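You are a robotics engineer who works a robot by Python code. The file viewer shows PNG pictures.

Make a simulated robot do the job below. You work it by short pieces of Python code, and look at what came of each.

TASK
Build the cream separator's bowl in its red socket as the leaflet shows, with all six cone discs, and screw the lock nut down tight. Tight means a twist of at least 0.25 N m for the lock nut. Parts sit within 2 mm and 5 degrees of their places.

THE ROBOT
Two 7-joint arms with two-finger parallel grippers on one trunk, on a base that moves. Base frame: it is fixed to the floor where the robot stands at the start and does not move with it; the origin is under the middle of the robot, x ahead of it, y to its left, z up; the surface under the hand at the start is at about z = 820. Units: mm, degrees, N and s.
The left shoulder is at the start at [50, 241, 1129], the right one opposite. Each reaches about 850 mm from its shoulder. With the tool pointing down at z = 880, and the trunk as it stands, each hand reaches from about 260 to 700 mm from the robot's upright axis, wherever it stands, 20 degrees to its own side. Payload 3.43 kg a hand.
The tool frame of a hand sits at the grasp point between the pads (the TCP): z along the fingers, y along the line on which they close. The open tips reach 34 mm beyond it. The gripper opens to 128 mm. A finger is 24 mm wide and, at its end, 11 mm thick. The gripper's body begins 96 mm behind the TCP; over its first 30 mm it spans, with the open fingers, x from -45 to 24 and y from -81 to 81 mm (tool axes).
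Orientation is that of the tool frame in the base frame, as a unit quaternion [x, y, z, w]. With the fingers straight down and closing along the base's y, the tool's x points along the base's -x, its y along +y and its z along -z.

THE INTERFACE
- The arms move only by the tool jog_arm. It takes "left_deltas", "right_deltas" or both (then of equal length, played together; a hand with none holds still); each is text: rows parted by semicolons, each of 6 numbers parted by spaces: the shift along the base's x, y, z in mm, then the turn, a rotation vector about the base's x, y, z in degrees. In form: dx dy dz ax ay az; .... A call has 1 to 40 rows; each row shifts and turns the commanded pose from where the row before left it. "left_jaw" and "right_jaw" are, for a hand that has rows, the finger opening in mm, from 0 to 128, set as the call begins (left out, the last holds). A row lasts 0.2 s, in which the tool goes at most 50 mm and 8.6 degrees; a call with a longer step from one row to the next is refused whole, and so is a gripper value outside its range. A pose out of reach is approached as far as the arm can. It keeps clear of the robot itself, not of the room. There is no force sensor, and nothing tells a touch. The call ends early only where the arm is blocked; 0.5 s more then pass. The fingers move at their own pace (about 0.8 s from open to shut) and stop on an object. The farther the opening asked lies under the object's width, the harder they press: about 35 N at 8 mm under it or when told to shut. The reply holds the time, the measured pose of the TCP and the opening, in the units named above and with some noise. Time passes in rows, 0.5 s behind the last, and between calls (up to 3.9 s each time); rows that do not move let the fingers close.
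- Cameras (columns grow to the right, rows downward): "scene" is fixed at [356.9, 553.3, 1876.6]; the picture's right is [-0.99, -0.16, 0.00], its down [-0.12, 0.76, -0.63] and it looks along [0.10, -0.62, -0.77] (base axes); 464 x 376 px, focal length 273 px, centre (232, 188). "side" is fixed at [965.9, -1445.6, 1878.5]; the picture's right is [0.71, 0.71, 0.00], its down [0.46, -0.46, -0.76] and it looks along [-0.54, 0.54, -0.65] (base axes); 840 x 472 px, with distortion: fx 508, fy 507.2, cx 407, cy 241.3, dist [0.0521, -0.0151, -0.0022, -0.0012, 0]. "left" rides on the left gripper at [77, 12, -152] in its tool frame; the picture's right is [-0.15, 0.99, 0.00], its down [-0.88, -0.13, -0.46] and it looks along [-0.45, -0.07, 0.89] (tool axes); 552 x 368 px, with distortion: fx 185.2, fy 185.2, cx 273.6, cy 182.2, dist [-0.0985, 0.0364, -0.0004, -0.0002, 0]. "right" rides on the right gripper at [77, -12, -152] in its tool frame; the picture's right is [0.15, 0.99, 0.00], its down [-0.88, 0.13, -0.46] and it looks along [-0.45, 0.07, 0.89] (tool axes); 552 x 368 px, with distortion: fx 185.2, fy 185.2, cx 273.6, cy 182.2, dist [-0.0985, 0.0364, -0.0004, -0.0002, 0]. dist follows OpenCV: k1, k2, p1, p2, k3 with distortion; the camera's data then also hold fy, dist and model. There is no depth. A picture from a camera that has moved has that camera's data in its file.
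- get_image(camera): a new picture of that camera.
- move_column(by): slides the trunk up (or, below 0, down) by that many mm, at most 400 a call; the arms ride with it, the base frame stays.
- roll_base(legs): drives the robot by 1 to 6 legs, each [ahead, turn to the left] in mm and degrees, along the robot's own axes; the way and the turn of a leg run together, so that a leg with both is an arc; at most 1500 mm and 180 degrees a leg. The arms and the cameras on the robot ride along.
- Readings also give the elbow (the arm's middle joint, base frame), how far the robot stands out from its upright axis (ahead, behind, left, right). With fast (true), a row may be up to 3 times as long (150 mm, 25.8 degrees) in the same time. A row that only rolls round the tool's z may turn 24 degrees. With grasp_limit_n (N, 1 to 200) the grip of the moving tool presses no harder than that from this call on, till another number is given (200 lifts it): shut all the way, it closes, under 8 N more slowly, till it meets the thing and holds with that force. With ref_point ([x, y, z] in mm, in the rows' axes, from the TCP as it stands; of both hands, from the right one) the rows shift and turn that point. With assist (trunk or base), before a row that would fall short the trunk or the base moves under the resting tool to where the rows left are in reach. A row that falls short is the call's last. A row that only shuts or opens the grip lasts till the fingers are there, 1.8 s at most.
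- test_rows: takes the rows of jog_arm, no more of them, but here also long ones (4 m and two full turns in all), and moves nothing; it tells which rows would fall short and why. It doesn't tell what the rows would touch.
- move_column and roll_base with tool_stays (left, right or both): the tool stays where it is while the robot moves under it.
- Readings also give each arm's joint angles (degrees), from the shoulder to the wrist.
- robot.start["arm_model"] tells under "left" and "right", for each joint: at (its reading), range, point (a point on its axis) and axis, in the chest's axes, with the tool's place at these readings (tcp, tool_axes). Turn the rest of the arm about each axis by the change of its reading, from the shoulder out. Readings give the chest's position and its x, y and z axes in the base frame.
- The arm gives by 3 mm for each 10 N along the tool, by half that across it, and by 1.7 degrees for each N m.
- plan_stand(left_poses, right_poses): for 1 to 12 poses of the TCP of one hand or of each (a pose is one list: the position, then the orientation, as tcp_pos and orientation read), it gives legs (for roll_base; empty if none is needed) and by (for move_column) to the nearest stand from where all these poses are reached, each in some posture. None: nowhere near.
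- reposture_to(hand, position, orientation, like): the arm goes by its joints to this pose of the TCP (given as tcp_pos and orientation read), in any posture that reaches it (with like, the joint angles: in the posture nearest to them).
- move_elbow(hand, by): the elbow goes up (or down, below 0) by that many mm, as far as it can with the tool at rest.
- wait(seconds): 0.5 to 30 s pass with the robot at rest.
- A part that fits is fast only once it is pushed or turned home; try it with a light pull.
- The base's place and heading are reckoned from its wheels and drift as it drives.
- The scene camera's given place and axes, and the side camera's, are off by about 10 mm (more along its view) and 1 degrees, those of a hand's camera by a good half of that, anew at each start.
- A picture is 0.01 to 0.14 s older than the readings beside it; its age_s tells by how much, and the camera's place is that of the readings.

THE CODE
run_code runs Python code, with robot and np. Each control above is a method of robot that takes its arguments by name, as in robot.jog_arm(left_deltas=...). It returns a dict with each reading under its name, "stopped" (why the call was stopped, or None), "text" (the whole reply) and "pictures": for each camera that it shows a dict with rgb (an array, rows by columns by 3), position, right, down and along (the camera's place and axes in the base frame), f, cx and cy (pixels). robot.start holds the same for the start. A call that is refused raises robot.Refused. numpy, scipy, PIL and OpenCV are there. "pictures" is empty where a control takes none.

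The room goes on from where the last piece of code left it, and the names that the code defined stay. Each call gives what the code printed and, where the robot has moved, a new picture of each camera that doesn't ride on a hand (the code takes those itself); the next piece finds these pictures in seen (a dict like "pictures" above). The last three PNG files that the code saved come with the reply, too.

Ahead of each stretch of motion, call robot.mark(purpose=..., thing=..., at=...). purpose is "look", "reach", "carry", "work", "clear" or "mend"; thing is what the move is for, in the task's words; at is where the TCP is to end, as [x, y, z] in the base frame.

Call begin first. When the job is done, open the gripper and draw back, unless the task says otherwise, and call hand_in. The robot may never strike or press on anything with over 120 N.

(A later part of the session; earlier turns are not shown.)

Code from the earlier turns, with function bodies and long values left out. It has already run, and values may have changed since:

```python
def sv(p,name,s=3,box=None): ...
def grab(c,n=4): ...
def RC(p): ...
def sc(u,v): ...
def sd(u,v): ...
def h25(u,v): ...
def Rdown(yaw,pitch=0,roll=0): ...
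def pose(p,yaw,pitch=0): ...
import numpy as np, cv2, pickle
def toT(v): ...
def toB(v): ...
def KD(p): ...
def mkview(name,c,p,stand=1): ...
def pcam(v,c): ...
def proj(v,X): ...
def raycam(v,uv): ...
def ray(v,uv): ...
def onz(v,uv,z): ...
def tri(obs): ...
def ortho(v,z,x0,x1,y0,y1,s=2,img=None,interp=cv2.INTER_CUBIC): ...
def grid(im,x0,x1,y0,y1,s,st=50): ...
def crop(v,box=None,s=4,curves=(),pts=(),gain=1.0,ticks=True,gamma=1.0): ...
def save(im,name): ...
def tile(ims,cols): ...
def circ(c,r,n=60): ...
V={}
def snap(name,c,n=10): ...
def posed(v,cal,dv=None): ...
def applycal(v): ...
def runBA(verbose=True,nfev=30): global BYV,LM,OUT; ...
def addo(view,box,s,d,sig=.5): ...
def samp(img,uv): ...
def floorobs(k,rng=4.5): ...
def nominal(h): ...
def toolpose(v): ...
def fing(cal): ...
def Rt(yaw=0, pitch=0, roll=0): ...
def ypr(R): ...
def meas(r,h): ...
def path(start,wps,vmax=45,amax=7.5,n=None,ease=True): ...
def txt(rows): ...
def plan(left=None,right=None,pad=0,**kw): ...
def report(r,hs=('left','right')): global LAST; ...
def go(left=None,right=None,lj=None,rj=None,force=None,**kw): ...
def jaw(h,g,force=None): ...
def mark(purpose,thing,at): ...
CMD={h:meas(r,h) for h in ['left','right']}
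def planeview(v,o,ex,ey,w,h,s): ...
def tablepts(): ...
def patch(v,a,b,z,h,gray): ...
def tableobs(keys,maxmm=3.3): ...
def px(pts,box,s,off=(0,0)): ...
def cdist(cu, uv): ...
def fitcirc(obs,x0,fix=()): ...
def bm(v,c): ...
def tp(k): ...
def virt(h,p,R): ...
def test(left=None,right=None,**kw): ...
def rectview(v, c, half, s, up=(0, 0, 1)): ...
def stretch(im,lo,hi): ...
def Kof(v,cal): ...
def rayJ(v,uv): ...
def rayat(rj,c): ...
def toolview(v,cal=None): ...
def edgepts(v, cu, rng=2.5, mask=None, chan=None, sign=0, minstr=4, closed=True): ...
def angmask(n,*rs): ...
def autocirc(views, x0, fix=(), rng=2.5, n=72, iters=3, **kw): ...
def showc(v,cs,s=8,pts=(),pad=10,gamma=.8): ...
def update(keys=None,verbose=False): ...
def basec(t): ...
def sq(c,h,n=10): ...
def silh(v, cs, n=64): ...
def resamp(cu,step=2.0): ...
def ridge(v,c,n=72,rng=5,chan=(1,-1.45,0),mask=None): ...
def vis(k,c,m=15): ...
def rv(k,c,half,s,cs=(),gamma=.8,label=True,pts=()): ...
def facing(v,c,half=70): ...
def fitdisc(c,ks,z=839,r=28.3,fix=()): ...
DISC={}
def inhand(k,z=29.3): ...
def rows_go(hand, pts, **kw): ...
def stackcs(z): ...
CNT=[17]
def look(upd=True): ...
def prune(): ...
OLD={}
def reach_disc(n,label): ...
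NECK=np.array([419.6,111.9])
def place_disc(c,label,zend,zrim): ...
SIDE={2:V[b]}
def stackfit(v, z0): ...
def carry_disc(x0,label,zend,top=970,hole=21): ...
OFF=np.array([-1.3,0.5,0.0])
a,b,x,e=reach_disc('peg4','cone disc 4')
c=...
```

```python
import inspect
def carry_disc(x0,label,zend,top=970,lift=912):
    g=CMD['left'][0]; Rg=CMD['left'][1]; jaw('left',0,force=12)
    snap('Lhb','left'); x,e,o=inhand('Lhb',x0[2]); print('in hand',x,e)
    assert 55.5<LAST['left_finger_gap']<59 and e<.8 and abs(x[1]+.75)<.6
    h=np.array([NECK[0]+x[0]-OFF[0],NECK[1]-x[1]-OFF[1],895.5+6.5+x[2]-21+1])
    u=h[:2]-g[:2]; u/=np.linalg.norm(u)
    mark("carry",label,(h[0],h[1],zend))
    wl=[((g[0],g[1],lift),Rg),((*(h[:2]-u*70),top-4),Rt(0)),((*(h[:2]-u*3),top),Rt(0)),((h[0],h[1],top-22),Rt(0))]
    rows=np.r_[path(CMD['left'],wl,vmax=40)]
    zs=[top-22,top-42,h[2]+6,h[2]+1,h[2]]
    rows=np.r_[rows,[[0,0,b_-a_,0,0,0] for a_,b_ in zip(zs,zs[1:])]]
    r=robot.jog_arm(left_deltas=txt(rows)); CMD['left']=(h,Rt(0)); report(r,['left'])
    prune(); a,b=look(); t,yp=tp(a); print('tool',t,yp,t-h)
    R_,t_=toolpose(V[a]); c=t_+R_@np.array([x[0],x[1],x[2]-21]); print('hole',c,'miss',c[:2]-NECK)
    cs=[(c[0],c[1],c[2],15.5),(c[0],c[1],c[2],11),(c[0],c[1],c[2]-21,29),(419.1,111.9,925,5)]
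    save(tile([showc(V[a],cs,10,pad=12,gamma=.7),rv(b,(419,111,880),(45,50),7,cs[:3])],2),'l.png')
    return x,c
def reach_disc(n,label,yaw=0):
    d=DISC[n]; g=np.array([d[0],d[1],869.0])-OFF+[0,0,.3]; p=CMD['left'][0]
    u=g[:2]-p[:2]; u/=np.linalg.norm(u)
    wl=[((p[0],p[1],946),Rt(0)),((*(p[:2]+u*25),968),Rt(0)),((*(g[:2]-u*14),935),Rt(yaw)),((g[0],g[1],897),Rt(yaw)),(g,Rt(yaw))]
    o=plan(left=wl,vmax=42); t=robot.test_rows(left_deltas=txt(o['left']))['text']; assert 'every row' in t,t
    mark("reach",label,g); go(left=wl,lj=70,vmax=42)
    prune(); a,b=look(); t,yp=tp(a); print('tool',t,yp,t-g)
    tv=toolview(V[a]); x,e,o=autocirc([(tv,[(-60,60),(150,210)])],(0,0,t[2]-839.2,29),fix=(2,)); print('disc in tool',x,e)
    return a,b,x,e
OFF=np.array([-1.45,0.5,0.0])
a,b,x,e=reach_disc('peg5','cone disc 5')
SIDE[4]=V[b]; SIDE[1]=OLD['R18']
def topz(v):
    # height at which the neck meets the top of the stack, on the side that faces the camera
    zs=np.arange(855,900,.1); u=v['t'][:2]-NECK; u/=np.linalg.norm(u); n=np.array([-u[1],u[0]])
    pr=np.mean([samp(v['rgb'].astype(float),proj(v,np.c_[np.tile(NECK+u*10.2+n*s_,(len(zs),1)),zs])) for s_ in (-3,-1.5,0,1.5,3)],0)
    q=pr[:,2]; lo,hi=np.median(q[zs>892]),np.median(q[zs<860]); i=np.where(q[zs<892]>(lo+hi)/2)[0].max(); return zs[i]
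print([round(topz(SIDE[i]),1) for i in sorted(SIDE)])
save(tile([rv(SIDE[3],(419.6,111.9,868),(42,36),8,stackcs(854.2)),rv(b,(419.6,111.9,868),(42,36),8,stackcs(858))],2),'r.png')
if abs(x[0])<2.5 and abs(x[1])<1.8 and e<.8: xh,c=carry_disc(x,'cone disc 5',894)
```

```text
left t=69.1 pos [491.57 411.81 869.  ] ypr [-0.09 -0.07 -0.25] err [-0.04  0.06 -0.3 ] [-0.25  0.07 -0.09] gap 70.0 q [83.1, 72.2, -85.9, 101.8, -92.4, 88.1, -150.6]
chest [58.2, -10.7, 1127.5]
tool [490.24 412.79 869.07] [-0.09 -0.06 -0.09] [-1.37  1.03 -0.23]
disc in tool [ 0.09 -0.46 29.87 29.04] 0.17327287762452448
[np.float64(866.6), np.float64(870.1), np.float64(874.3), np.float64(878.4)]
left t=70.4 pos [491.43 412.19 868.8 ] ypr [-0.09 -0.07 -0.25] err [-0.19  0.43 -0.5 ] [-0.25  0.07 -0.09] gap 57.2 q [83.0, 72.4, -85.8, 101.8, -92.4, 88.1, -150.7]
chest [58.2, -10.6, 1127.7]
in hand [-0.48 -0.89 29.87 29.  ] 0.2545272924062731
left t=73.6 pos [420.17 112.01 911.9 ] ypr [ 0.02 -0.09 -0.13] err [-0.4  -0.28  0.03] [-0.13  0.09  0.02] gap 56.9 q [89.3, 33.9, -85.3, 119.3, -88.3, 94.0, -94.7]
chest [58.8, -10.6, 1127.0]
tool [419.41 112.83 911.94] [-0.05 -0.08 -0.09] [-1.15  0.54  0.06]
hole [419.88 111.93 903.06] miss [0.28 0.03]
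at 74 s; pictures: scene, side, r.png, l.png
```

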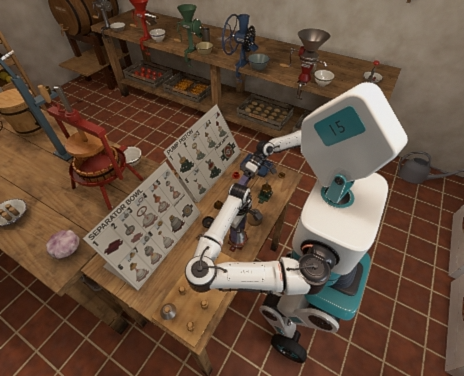

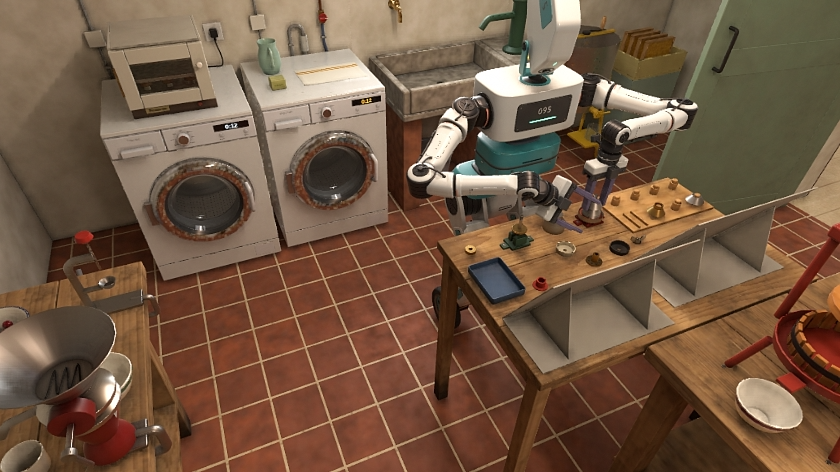

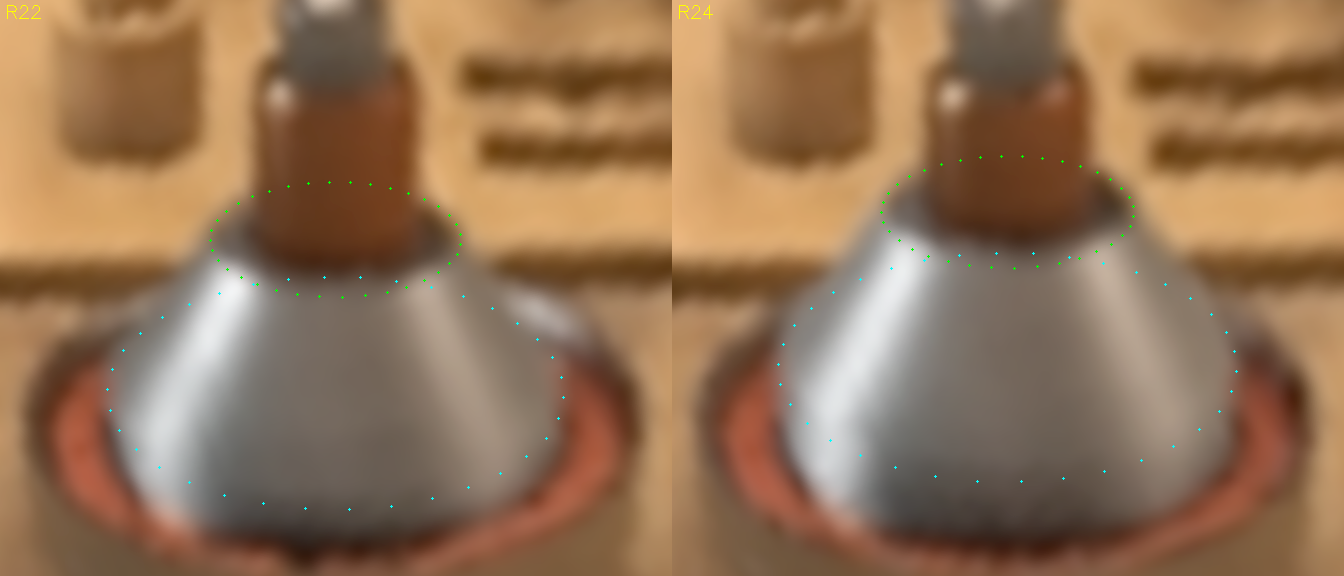

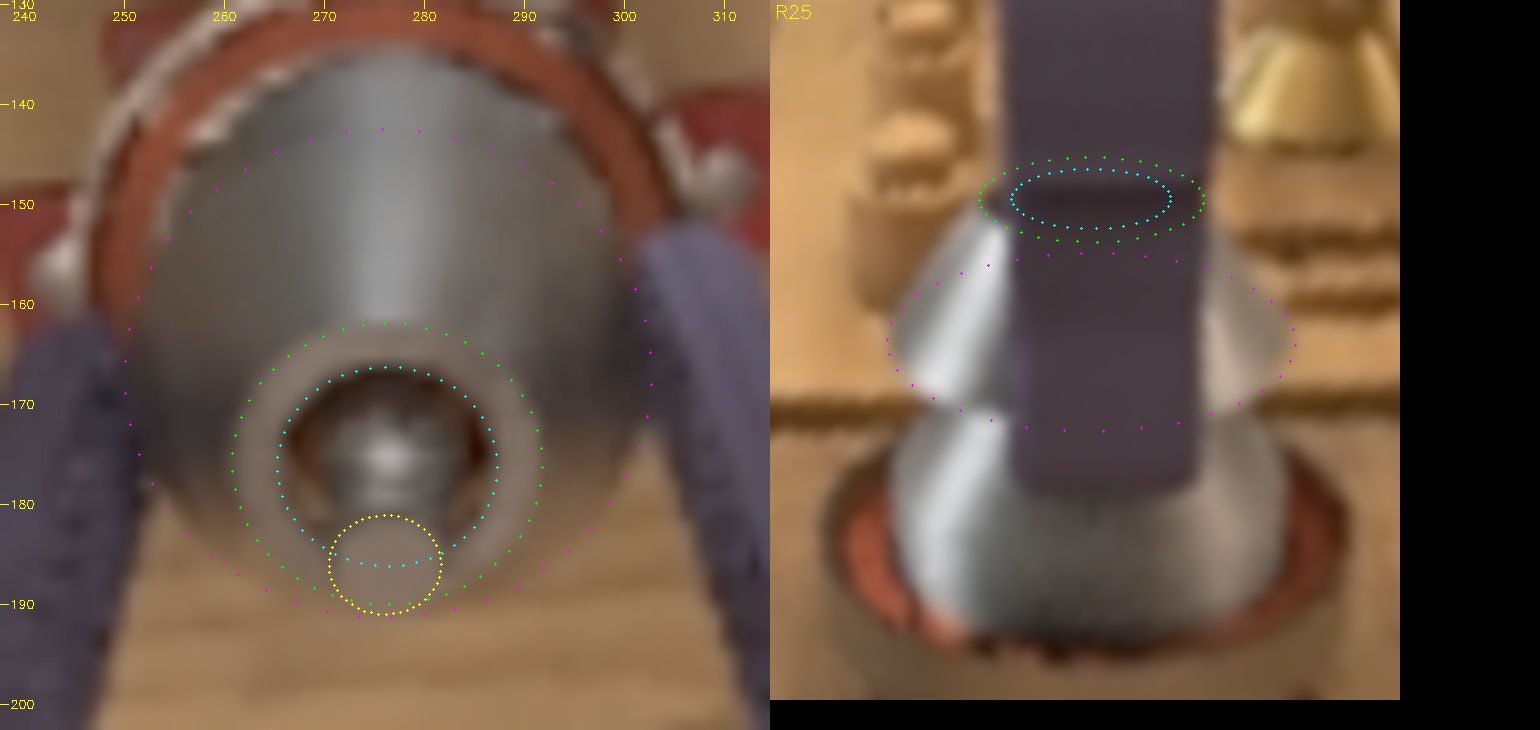

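```python
place_disc(c,'cone disc 5',894.3,863)
```

```text
left t=74.5 pos [420.4  111.68 894.5 ] ypr [-0.2  -0.09 -0.13] err [ 0.03 -0.6   0.2 ] [-0.13  0.09 -0.2 ] gap 57.2 q [87.5, 34.1, -86.7, 119.5, -90.8, 92.6, -94.8]
chest [58.7, -10.5, 1127.0]
left t=75.3 pos [420.44 111.58 894.4 ] ypr [-0.2  -0.09 -0.13] err [ 0.07 -0.69  0.1 ] [-0.13  0.09 -0.2 ] gap 70.1 q [87.5, 34.1, -86.7, 119.5, -90.8, 92.6, -94.7]
chest [58.8, -10.6, 1126.9]
at 75 s; pictures: scene, side, o1.png
```

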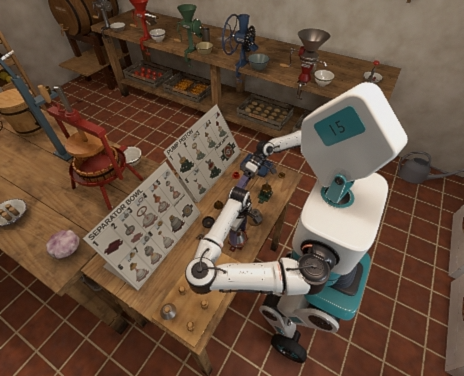

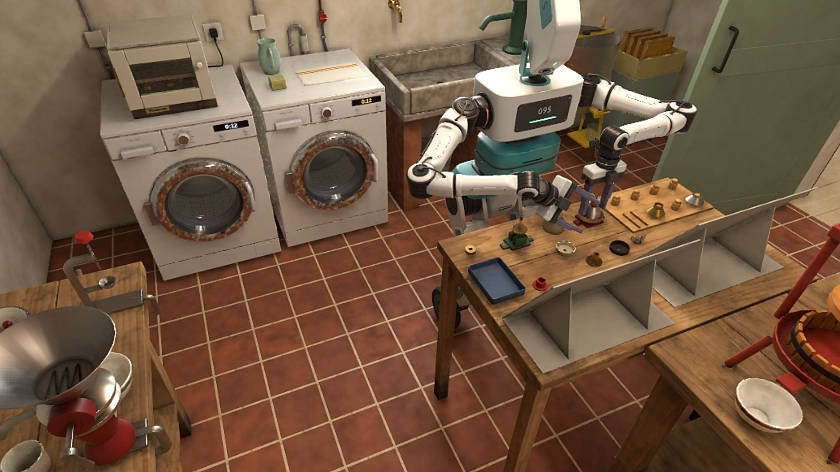

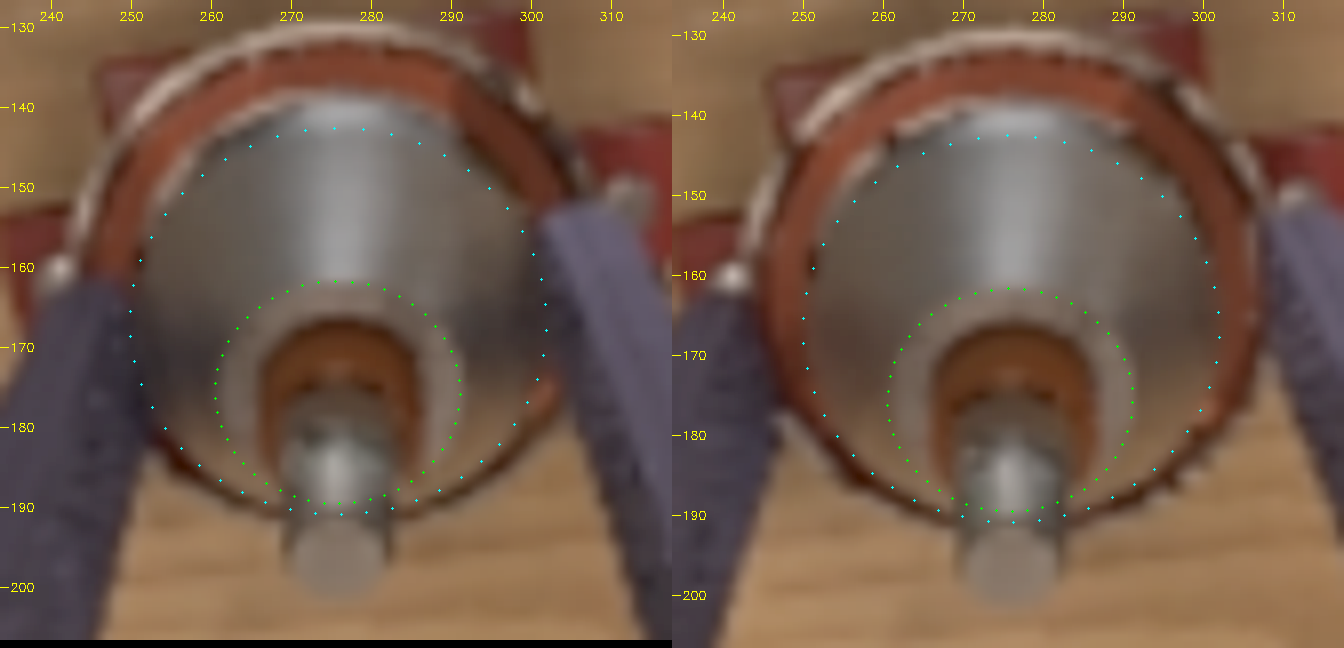

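```python
a,b,x,e=reach_disc('peg6','cone disc 6',yaw=0)
SIDE[5]=V[b]; print([round(topz(SIDE[i]),1) for i in sorted(SIDE)])
save(tile([rv(SIDE[4],(419.6,111.9,868),(42,36),8,stackcs(859)),rv(b,(419.6,111.9,868),(42,36),8,stackcs(863))],2),'r.png')
if abs(x[0])<2.5 and abs(x[1])<1.8 and e<.8: xh,c=carry_disc(x,'cone disc 6',898)
```

```text
left t=78.6 pos [490.46 495.9  868.6 ] ypr [-0.2  -0.09 -0.13] err [-1.17 -0.28 -0.7 ] [-0.13  0.09 -0.2 ] gap 70.1 q [81.8, 77.1, -84.4, 91.2, -91.7, 87.7, -166.1]
chest [60.1, -11.2, 1129.7]
tool [489.8  497.38 869.55] [-0.12 -0.12 -0.12] [-1.82  1.19  0.25]
disc in tool [-0.74 -0.62 30.35 29.1 ] 0.16238881144731798
[np.float64(866.6), np.float64(870.1), np.float64(874.3), np.float64(878.4), np.float64(882.8)]
left t=80.1 pos [490.73 495.47 868.6 ] ypr [-0.2  -0.09 -0.13] err [-0.9  -0.71 -0.7 ] [-0.13  0.09 -0.2 ] gap 57.2 q [81.7, 77.1, -84.4, 91.3, -91.8, 87.7, -166.0]
chest [60.2, -11.2, 1129.7]
in hand [-0.32 -0.79 30.35 29.  ] 0.3335909340343941
left t=84.0 pos [420.67 112.1  912.5 ] ypr [-0.2  -0.09 -0.13] err [-0.06 -0.09  0.15] [-0.13  0.09 -0.2 ] gap 57.2 q [89.6, 33.9, -85.4, 119.3, -88.1, 93.9, -94.7]
chest [58.7, -11.3, 1126.7]
tool [419.28 112.87 912.17] [-0.1  -0.07 -0.1 ] [-1.45  0.68 -0.18]
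hole [419.58 112.06 902.82] miss [-0.02  0.16]
at 84 s; pictures: scene, side, r.png, l.png
```

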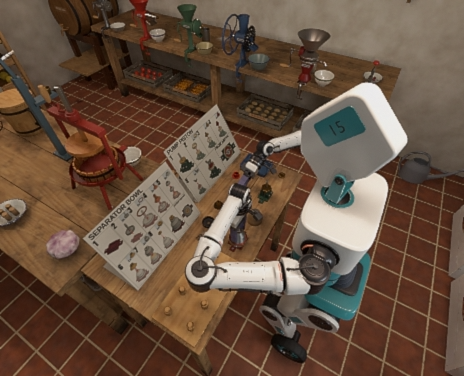

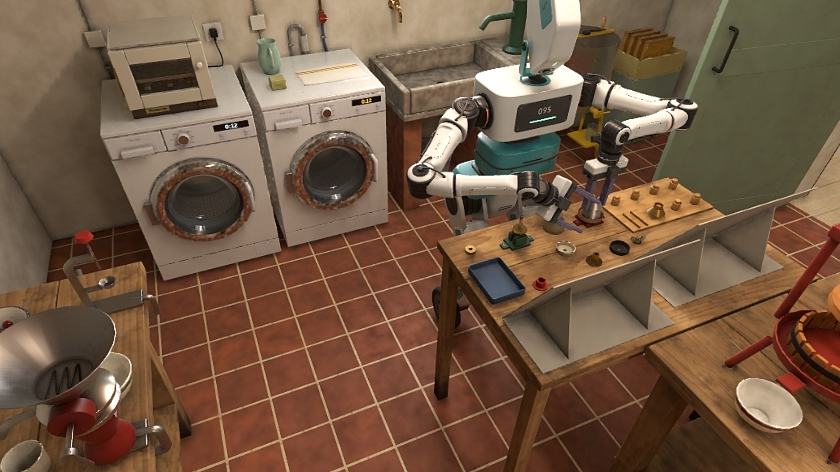

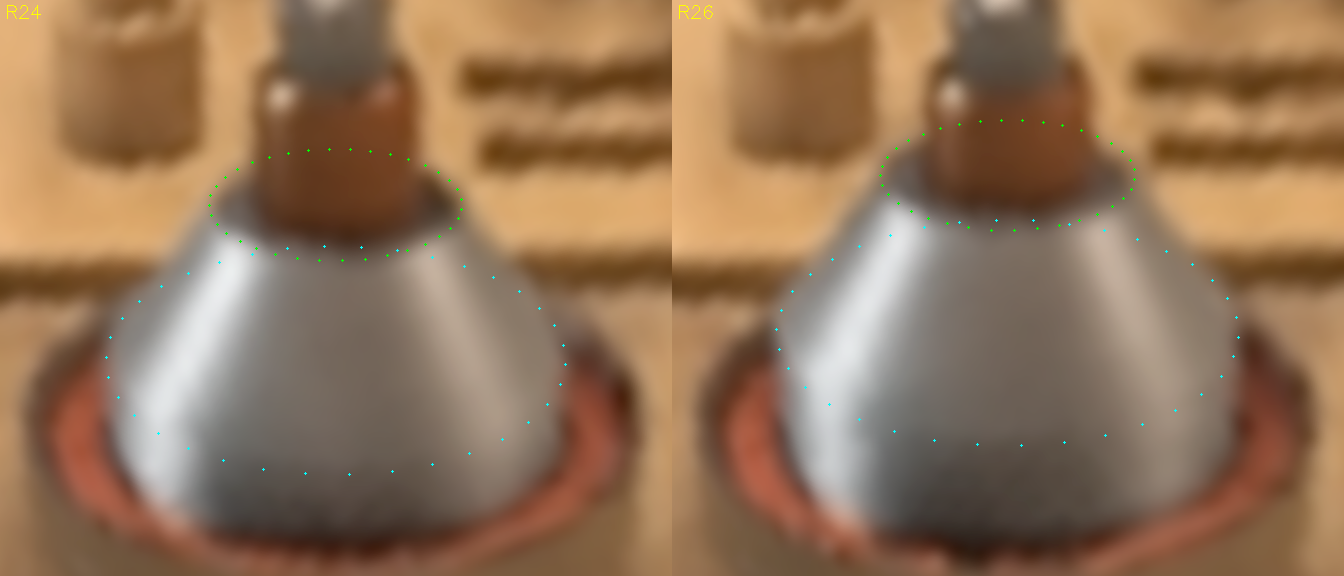

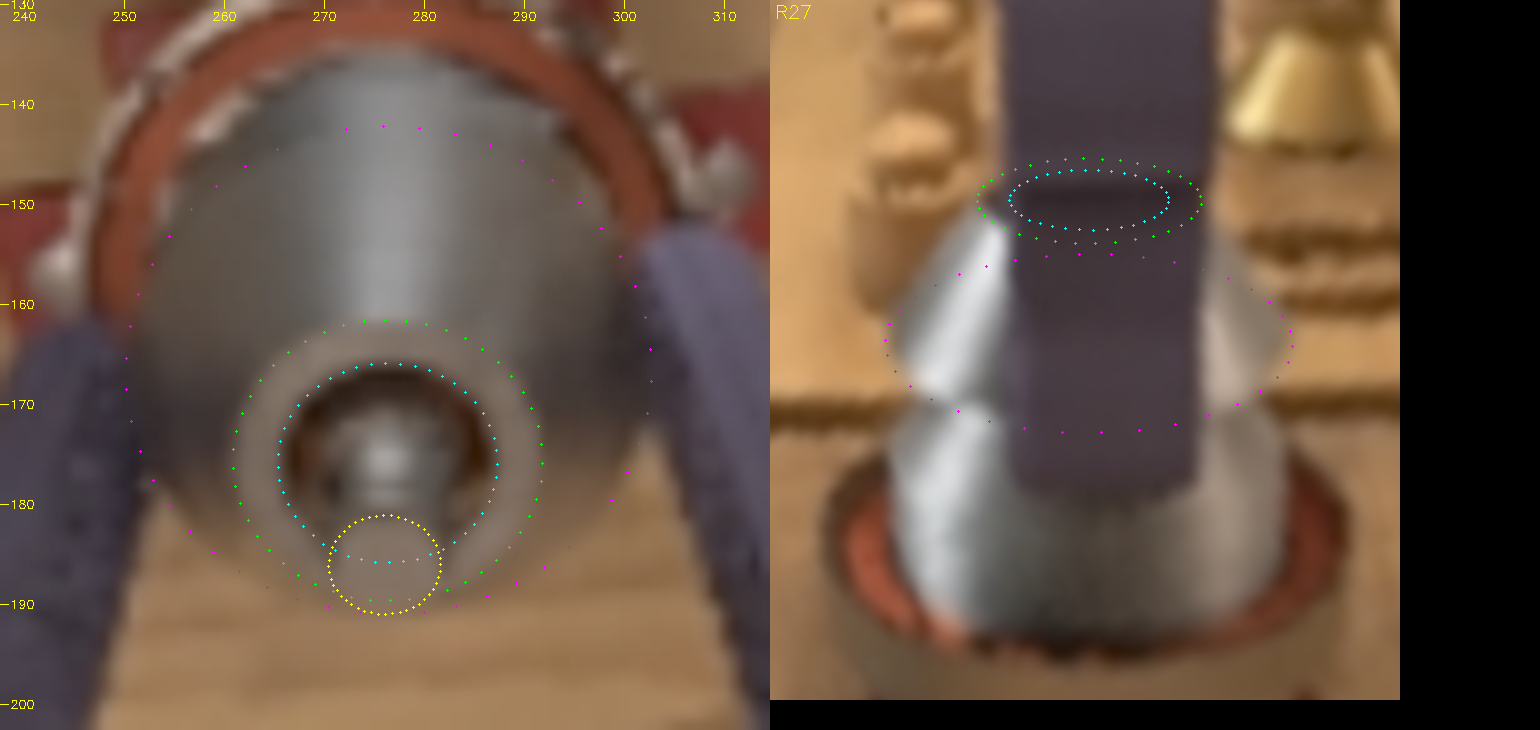

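```python
place_disc(c,'cone disc 6',898.8,867)
d=DISC['peg7']; cs=[d,(d[0],d[1],860,15.5),(d[0],d[1],869,14.5),(d[0],d[1],869,11)]
save(tile([rv(k,(d[0],d[1],852),(38,36),7,cs) for k in ['L3','L11','L24','L18']],2),'r.png')
```

```text
left t=84.9 pos [419.4 112.9 898.1] ypr [-0.2  -0.09 -0.13] err [-1.35  0.82 -0.7 ] [-0.13  0.09 -0.2 ] gap 57.2 q [88.2, 34.0, -86.5, 119.3, -90.0, 92.8, -94.8]
chest [58.8, -11.3, 1126.7]
left t=85.7 pos [419.4 112.9 898.2] ypr [-0.2  -0.09 -0.13] err [-1.35  0.82 -0.6 ] [-0.13  0.09 -0.2 ] gap 70.0 q [88.2, 34.0, -86.5, 119.3, -90.0, 92.8, -94.8]
chest [58.8, -11.3, 1126.7]
at 86 s; pictures: scene, side, o1.png, r.png
```

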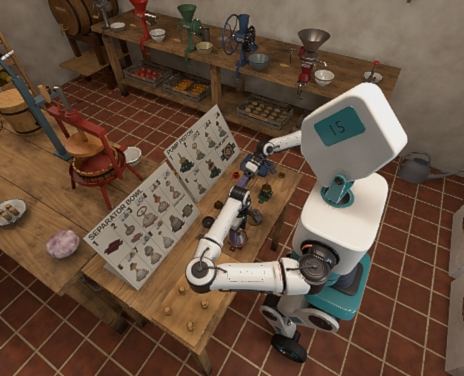

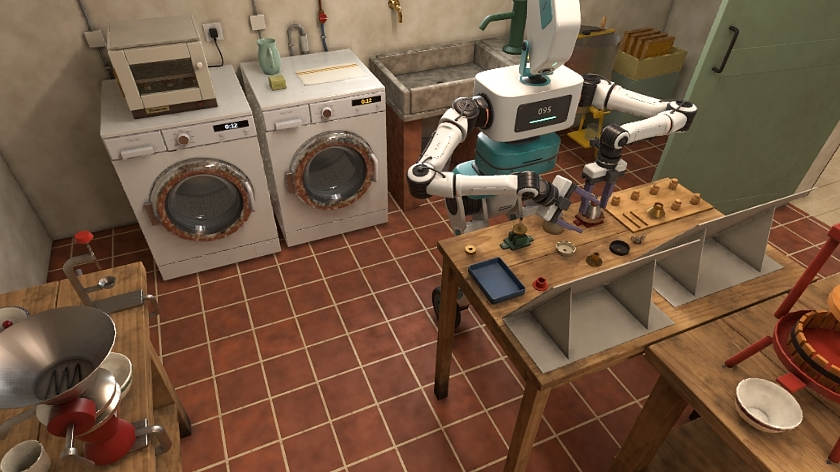

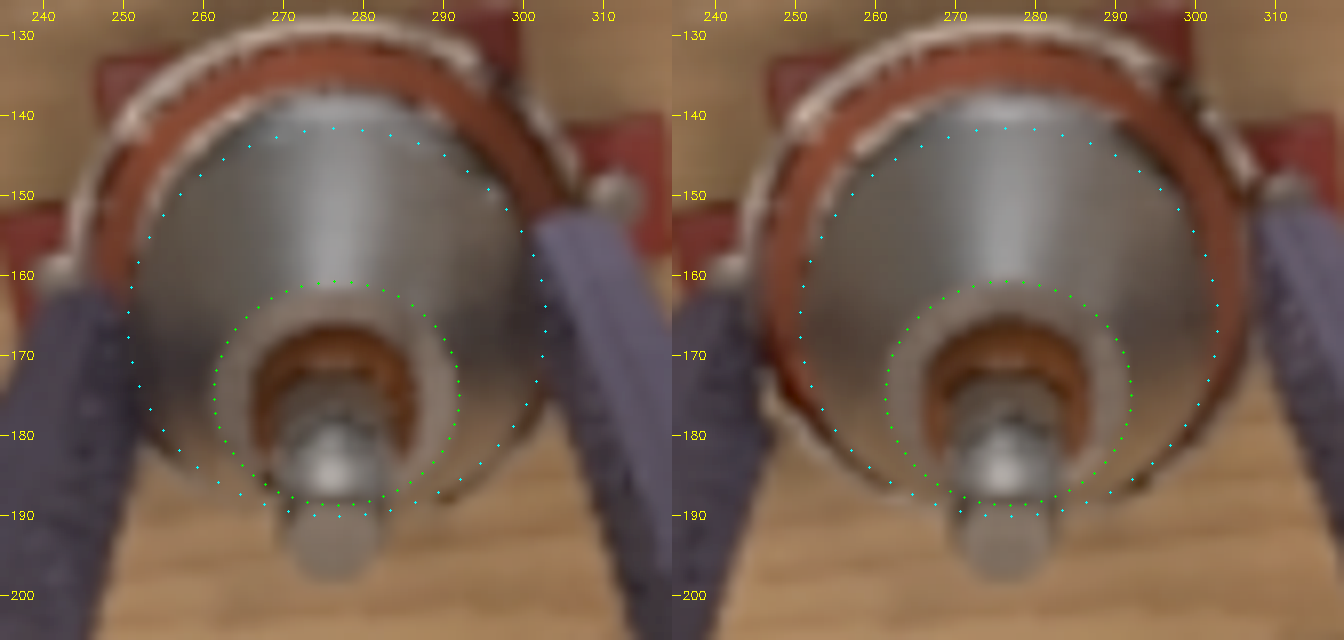

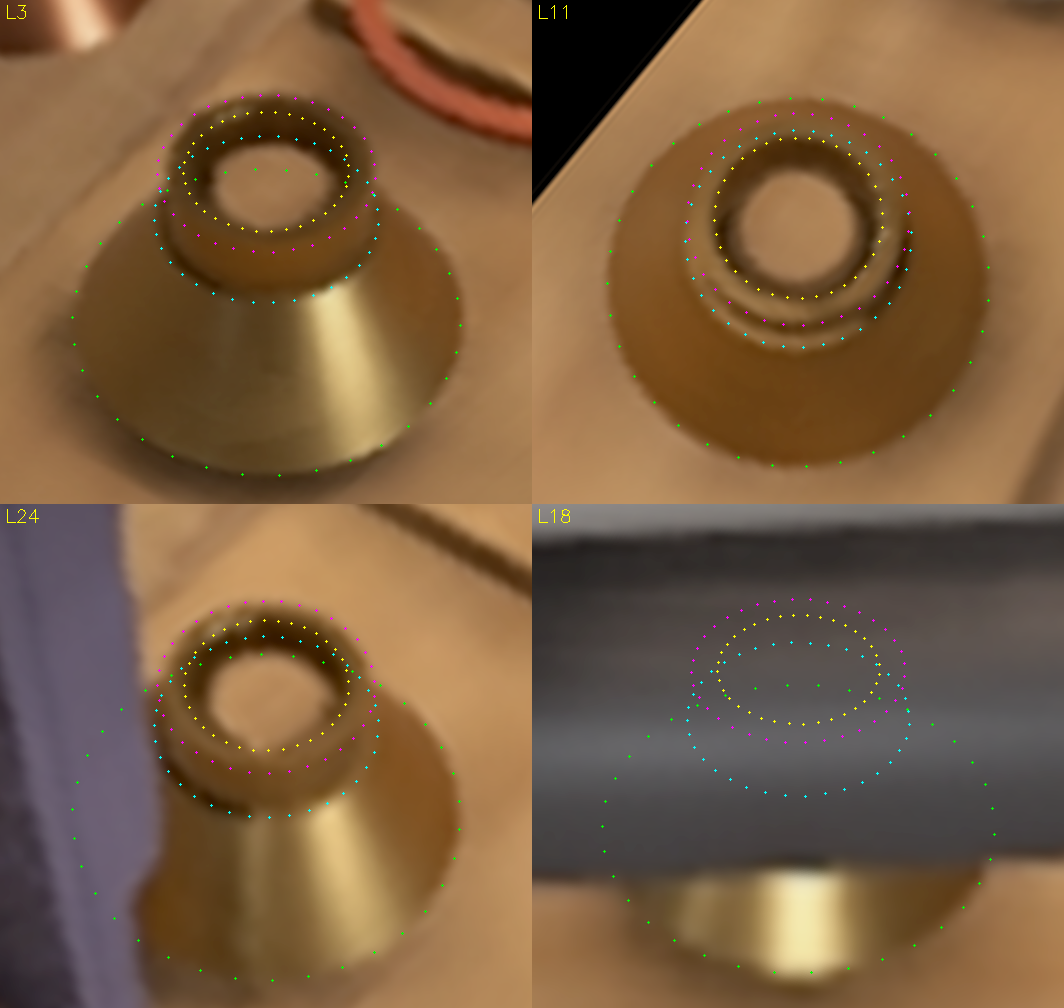

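```python
a,b,x,e=reach_disc('peg7','top disc',yaw=0)
SIDE[6]=V[b]; print([round(topz(SIDE[i]),1) for i in sorted(SIDE)])
save(tile([rv(SIDE[5],(419.6,111.9,872),(42,36),8,stackcs(863)),rv(b,(419.6,111.9,872),(42,36),8,stackcs(867))],2),'r.png')
save(showc(toolview(V[a]),[x],8,pad=20),'o1.png')
if abs(x[0])<2.5 and abs(x[1])<1.8 and e<.8: xh,c=carry_disc(x,'top disc',902,lift=902)
```

```text
left t=88.1 pos [491.69 327.24 868.4 ] ypr [-0.2  -0.23 -0.04] err [ 0.39  0.58 -0.9 ] [-0.04  0.23 -0.2 ] gap 70.0 q [80.2, 63.6, -83.2, 107.8, -94.5, 89.6, -136.1]
chest [58.6, -11.7, 1132.4]
tool [489.78 328.13 868.18] [-0.15 -0.19 -0.11] [-1.51  1.47 -1.12]
disc in tool [ 0.79 -0.96 28.98 27.93] 0.532397288435203
[np.float64(866.6), np.float64(870.1), np.float64(874.3), np.float64(878.4), np.float64(882.9), np.float64(886.6)]
left t=89.5 pos [490.48 325.92 868.3 ] ypr [-0.2  -0.09 -0.13] err [-0.81 -0.74 -1.  ] [-0.13  0.09 -0.2 ] gap 57.4 q [80.3, 63.6, -83.1, 107.9, -94.5, 89.6, -136.1]
chest [58.6, -11.7, 1132.4]
in hand [-0.14 -0.65 28.98 29.  ] 0.5895373003447203
left t=92.4 pos [421.34 112.03 911.8 ] ypr [-0.2  -0.09 -0.13] err [ 0.42 -0.02  0.82] [-0.13  0.09 -0.2 ] gap 57.3 q [89.3, 34.0, -85.8, 119.2, -88.5, 93.5, -94.9]
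chest [58.9, -10.5, 1130.3]
tool [419.56 113.22 911.  ] [-0.11 -0.13 -0.1 ] [-1.35  1.17  0.02]
hole [419.68 112.56 903.02] miss [0.08 0.66]
at 92 s; pictures: scene, side, r.png, o1.png, l.png
```

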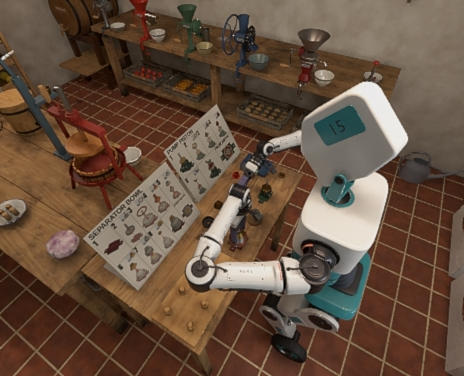

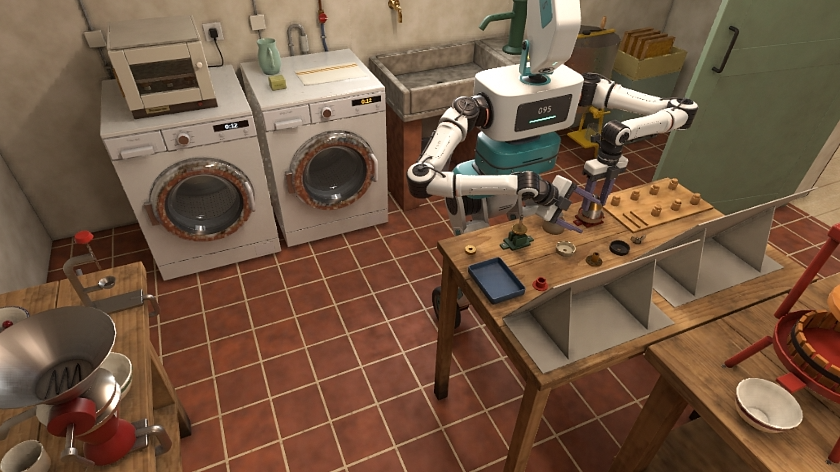

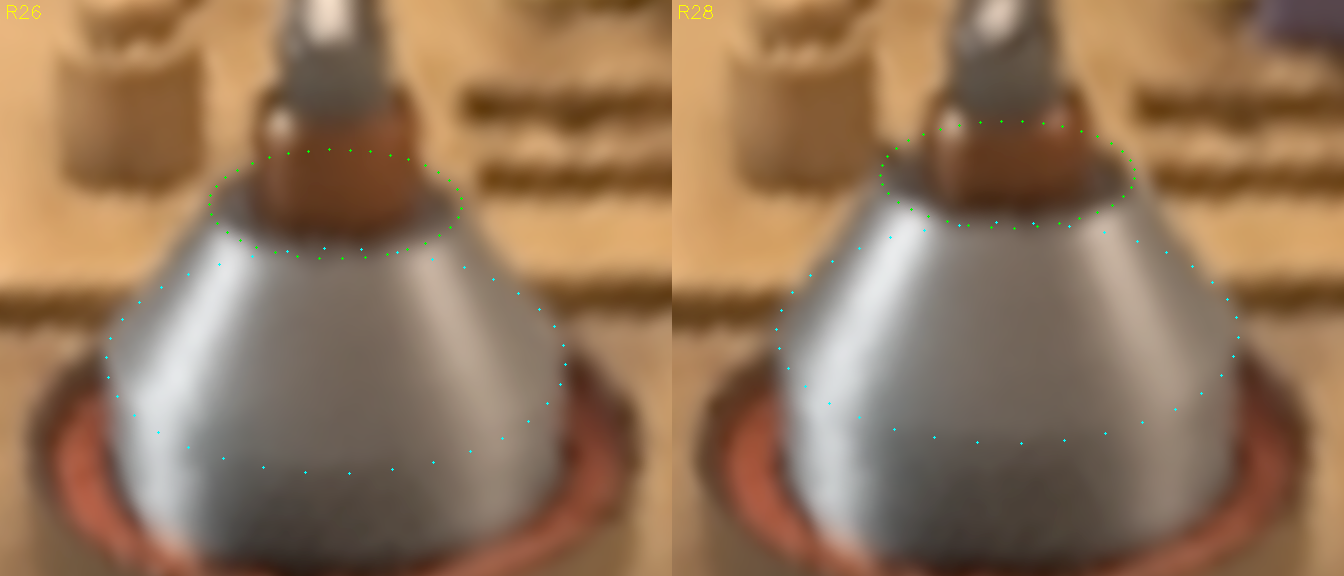

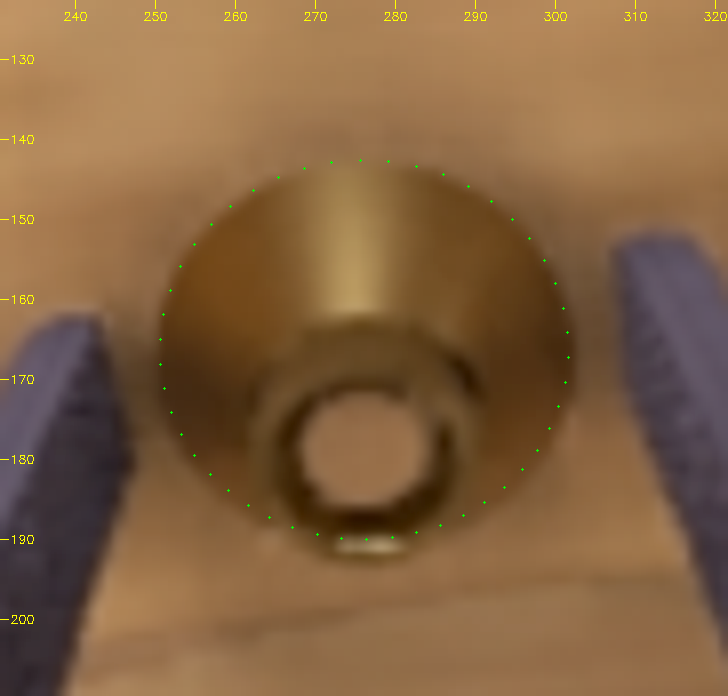

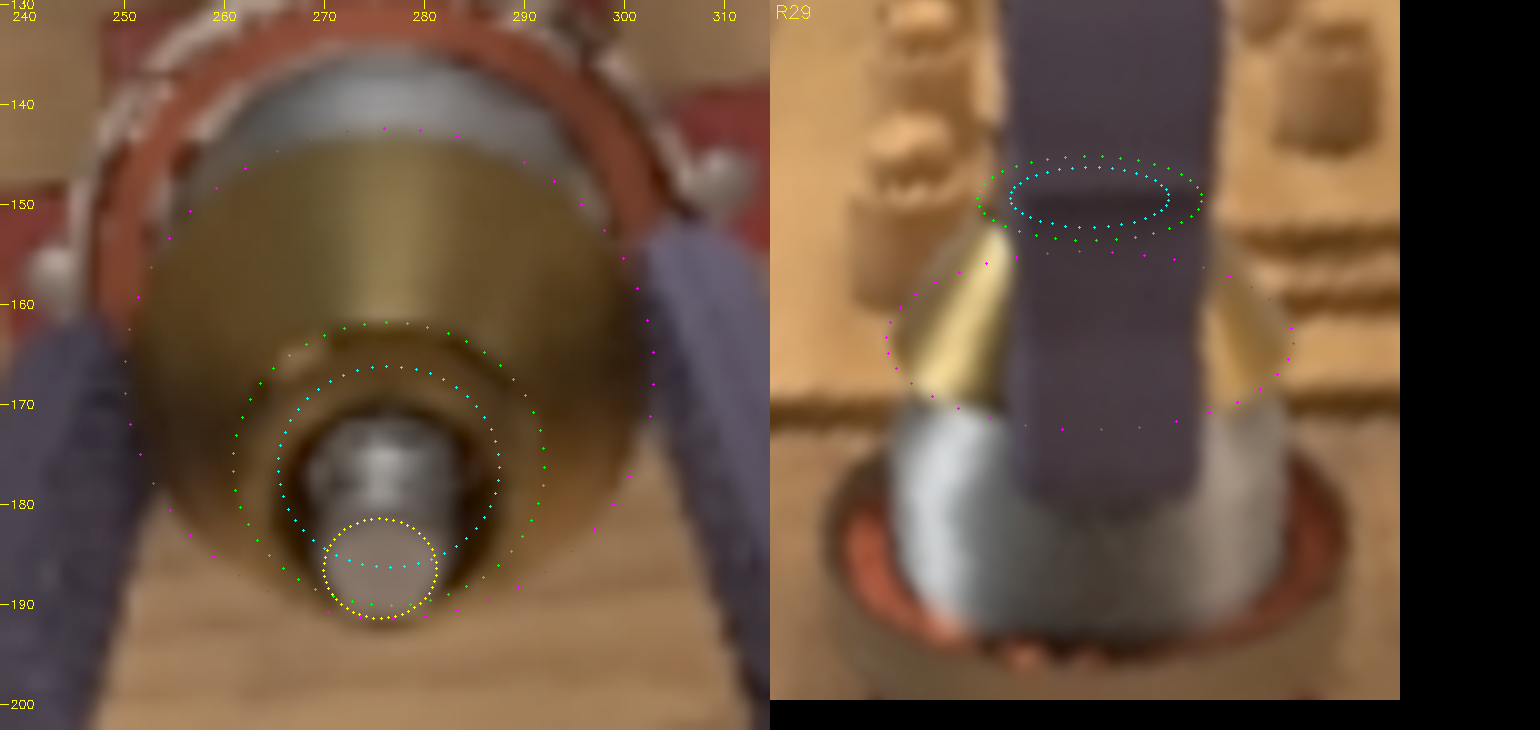

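```python
c=c+np.array([.4,0,0])
place_disc(c,'top disc',902.3,871)
c0=LM['hoodtop']; print(c0)
cs=[(c0[0],c0[1],880,18),(c0[0],c0[1],880,7),(c0[0],c0[1],819,36),(c0[0],c0[1],848,36)]
ks=[k for k in ['R0','R1','R2','R4','R7','L3','L9','L12','L13','R8','side','scene'] if vis(k,(408,-24,850))]
save(tile([rv(k,(c0[0],c0[1],850),(48,48),4,cs) for k in ks],4),'r.png')
```

```text
left t=93.3 pos [420.8  111.19 903.4 ] ypr [-0.2  -0.09 -0.13] err [ 0.23 -0.4   1.1 ] [-0.13  0.09 -0.2 ] gap 57.3 q [88.4, 33.9, -86.4, 119.3, -89.7, 92.9, -94.8]
chest [58.9, -10.6, 1130.4]
left t=94.1 pos [421.09 111.83 901.  ] ypr [-0.2  -0.09 -0.13] err [ 0.52  0.24 -1.3 ] [-0.13  0.09 -0.2 ] gap 70.0 q [88.3, 33.9, -86.5, 119.3, -89.9, 92.8, -94.8]
chest [58.9, -10.6, 1130.3]
[407.83 -23.02 880.35]
at 94 s; pictures: scene, side, o1.png, r.png
```

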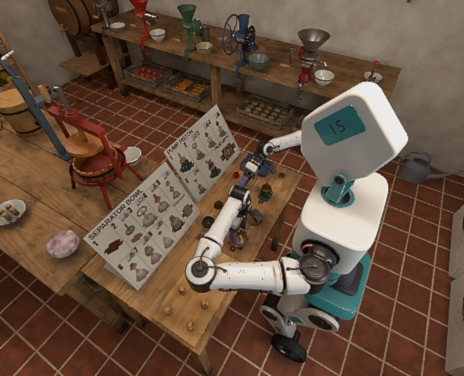

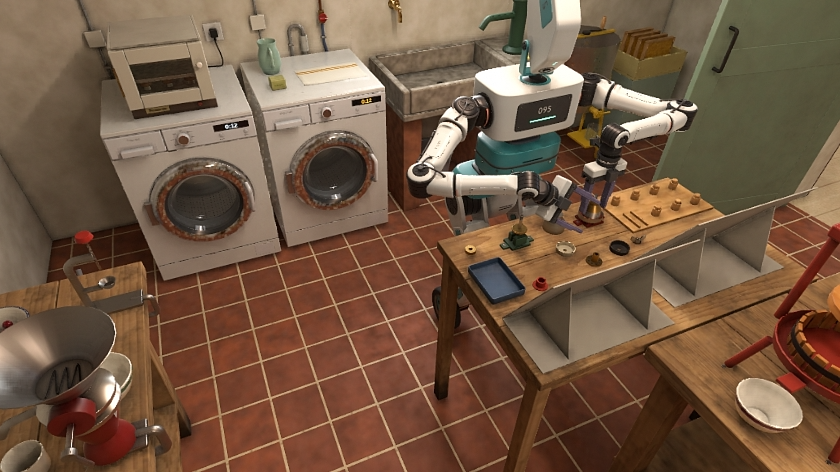

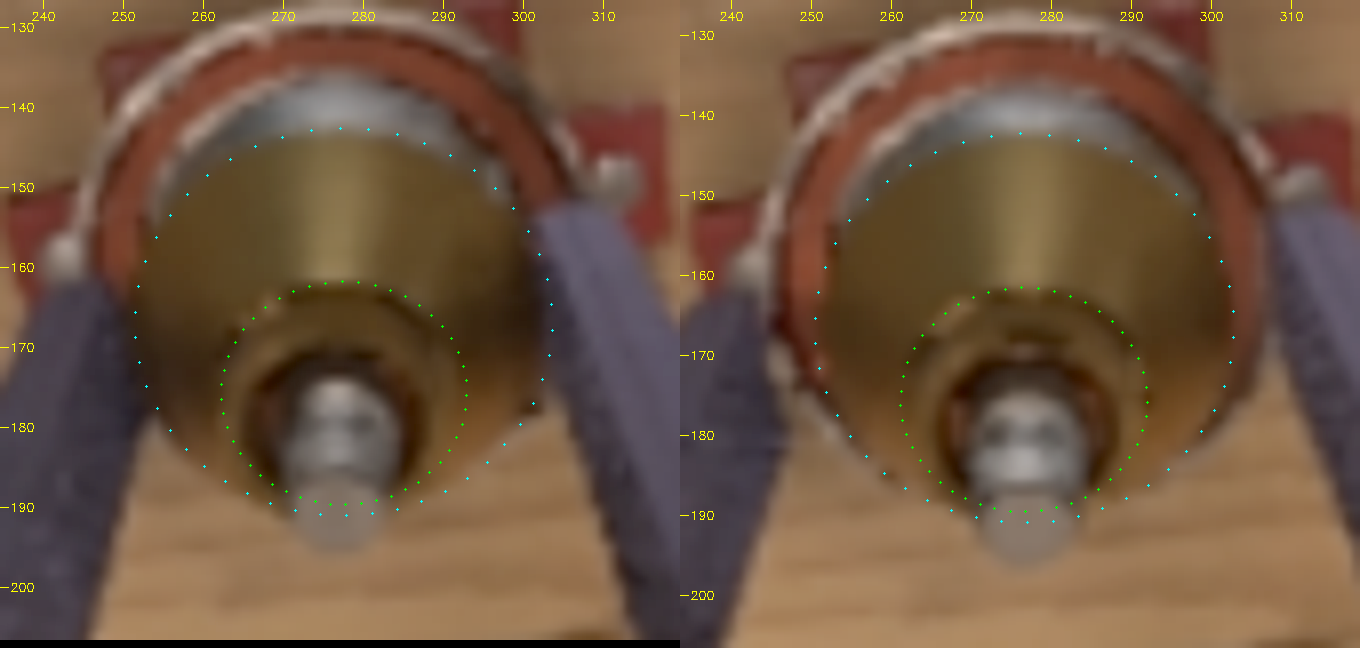

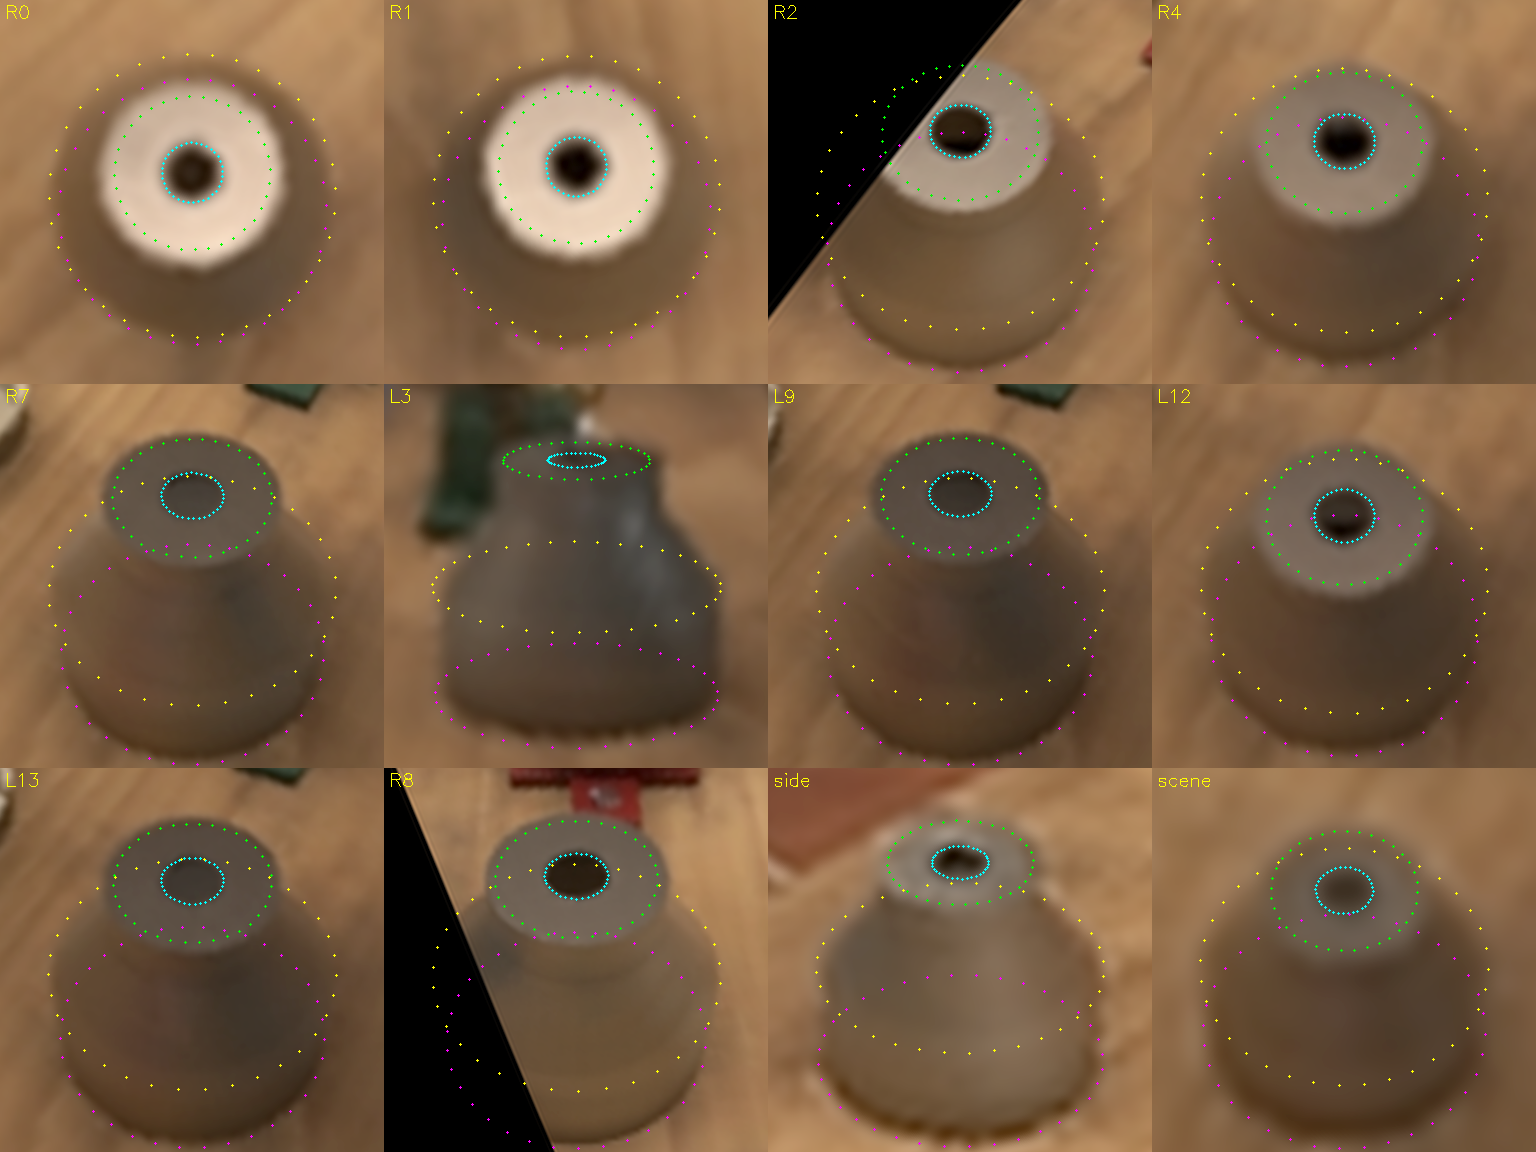

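```python
PL=((505,268,945),Rt(0,12,-55))
v=virt('left',*PL); print(v['t'],proj(v,[[419,111,925],[419,111,843],[459,111,850],[379,111,850],[419,111,990]]))
OFFR=np.array([1.3,.7,.2])
gh=np.array([407.9,-23.0,860.5])-OFFR
p=CMD['left'][0]
wl=[((p[0],p[1],950),Rt(0)),((440,165,975),Rt(0,2,-8)),PL]
wr=[((415,-24,945),Rt(0)),((gh[0],gh[1],910),Rt(0)),(gh,Rt(0))]
t=test(left=wl,right=wr)
if 'every row' in t:
    mark("reach","hood",gh)
    go(left=wl,right=wr,rj=86)
    prune(); CNT[0]+=1; a,b='L%d'%CNT[0],'Q%d'%CNT[0]; snap(a,'left'); snap(b,'right'); update([a,b]); t,yp=tp(b); print(t,yp,t-gh)
    tv=toolview(V[b]); x,e,o=autocirc([(tv,None)],(0,0,t[2]-880.3,20.5),fix=(2,),rng=3); print(x,e)
    x2,e,o=autocirc([(tv,None)],(x[0],x[1],t[2]-880.3,7),fix=(2,),rng=2); print(x2,e)
    save(showc(tv,[x,x2,(x[0],x[1],t[2]-819,35.3),(x[0],x[1],t[2]-846,35.3)],9,pad=16,gamma=.7),'r.png')
    save(rv(a,(419.6,111.9,880),(50,55),9,stackcs(871)+[(419.6,111.9,901,14),(419.1,111.9,925,5)],gamma=.7),'l.png')
```

```text
[ 412.29  404.31 1009.57] [[207.46  94.62]
 [252.96  75.52]
 [258.33 101.55]
 [239.4   49.42]
 [164.88 113.6 ]]
every row is in reach
left t=97.0 pos [504.38 267.09 945.7 ] ypr [ -0.11  11.98 -54.93] err [-0.62 -0.91  0.7 ] [ 0.07  0.02 -0.09] gap 70.0 q [34.4, 69.7, -30.6, 99.3, -55.4, 72.5, -171.7]
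right t=97.0 pos [407.49 -22.67 861.  ] ypr [-0.09 -0.    0.  ] err [0.89 1.03 0.7 ] [ 0.    0.   -0.09] gap 86.4 q [89.5, 21.1, -95.5, 114.3, -92.9, 85.0, -86.6]
chest [59.1, -10.6, 1127.3]
[406.43 -23.3  859.93] [0.   0.09 0.01] [-0.17  0.4  -0.37]
[ -1.35   0.3  -20.37  20.45] 0.3082055568395322
[ -1.35   0.43 -20.37   7.11] 0.15409942523428344
at 97 s; pictures: scene, side, r.png, l.png
```

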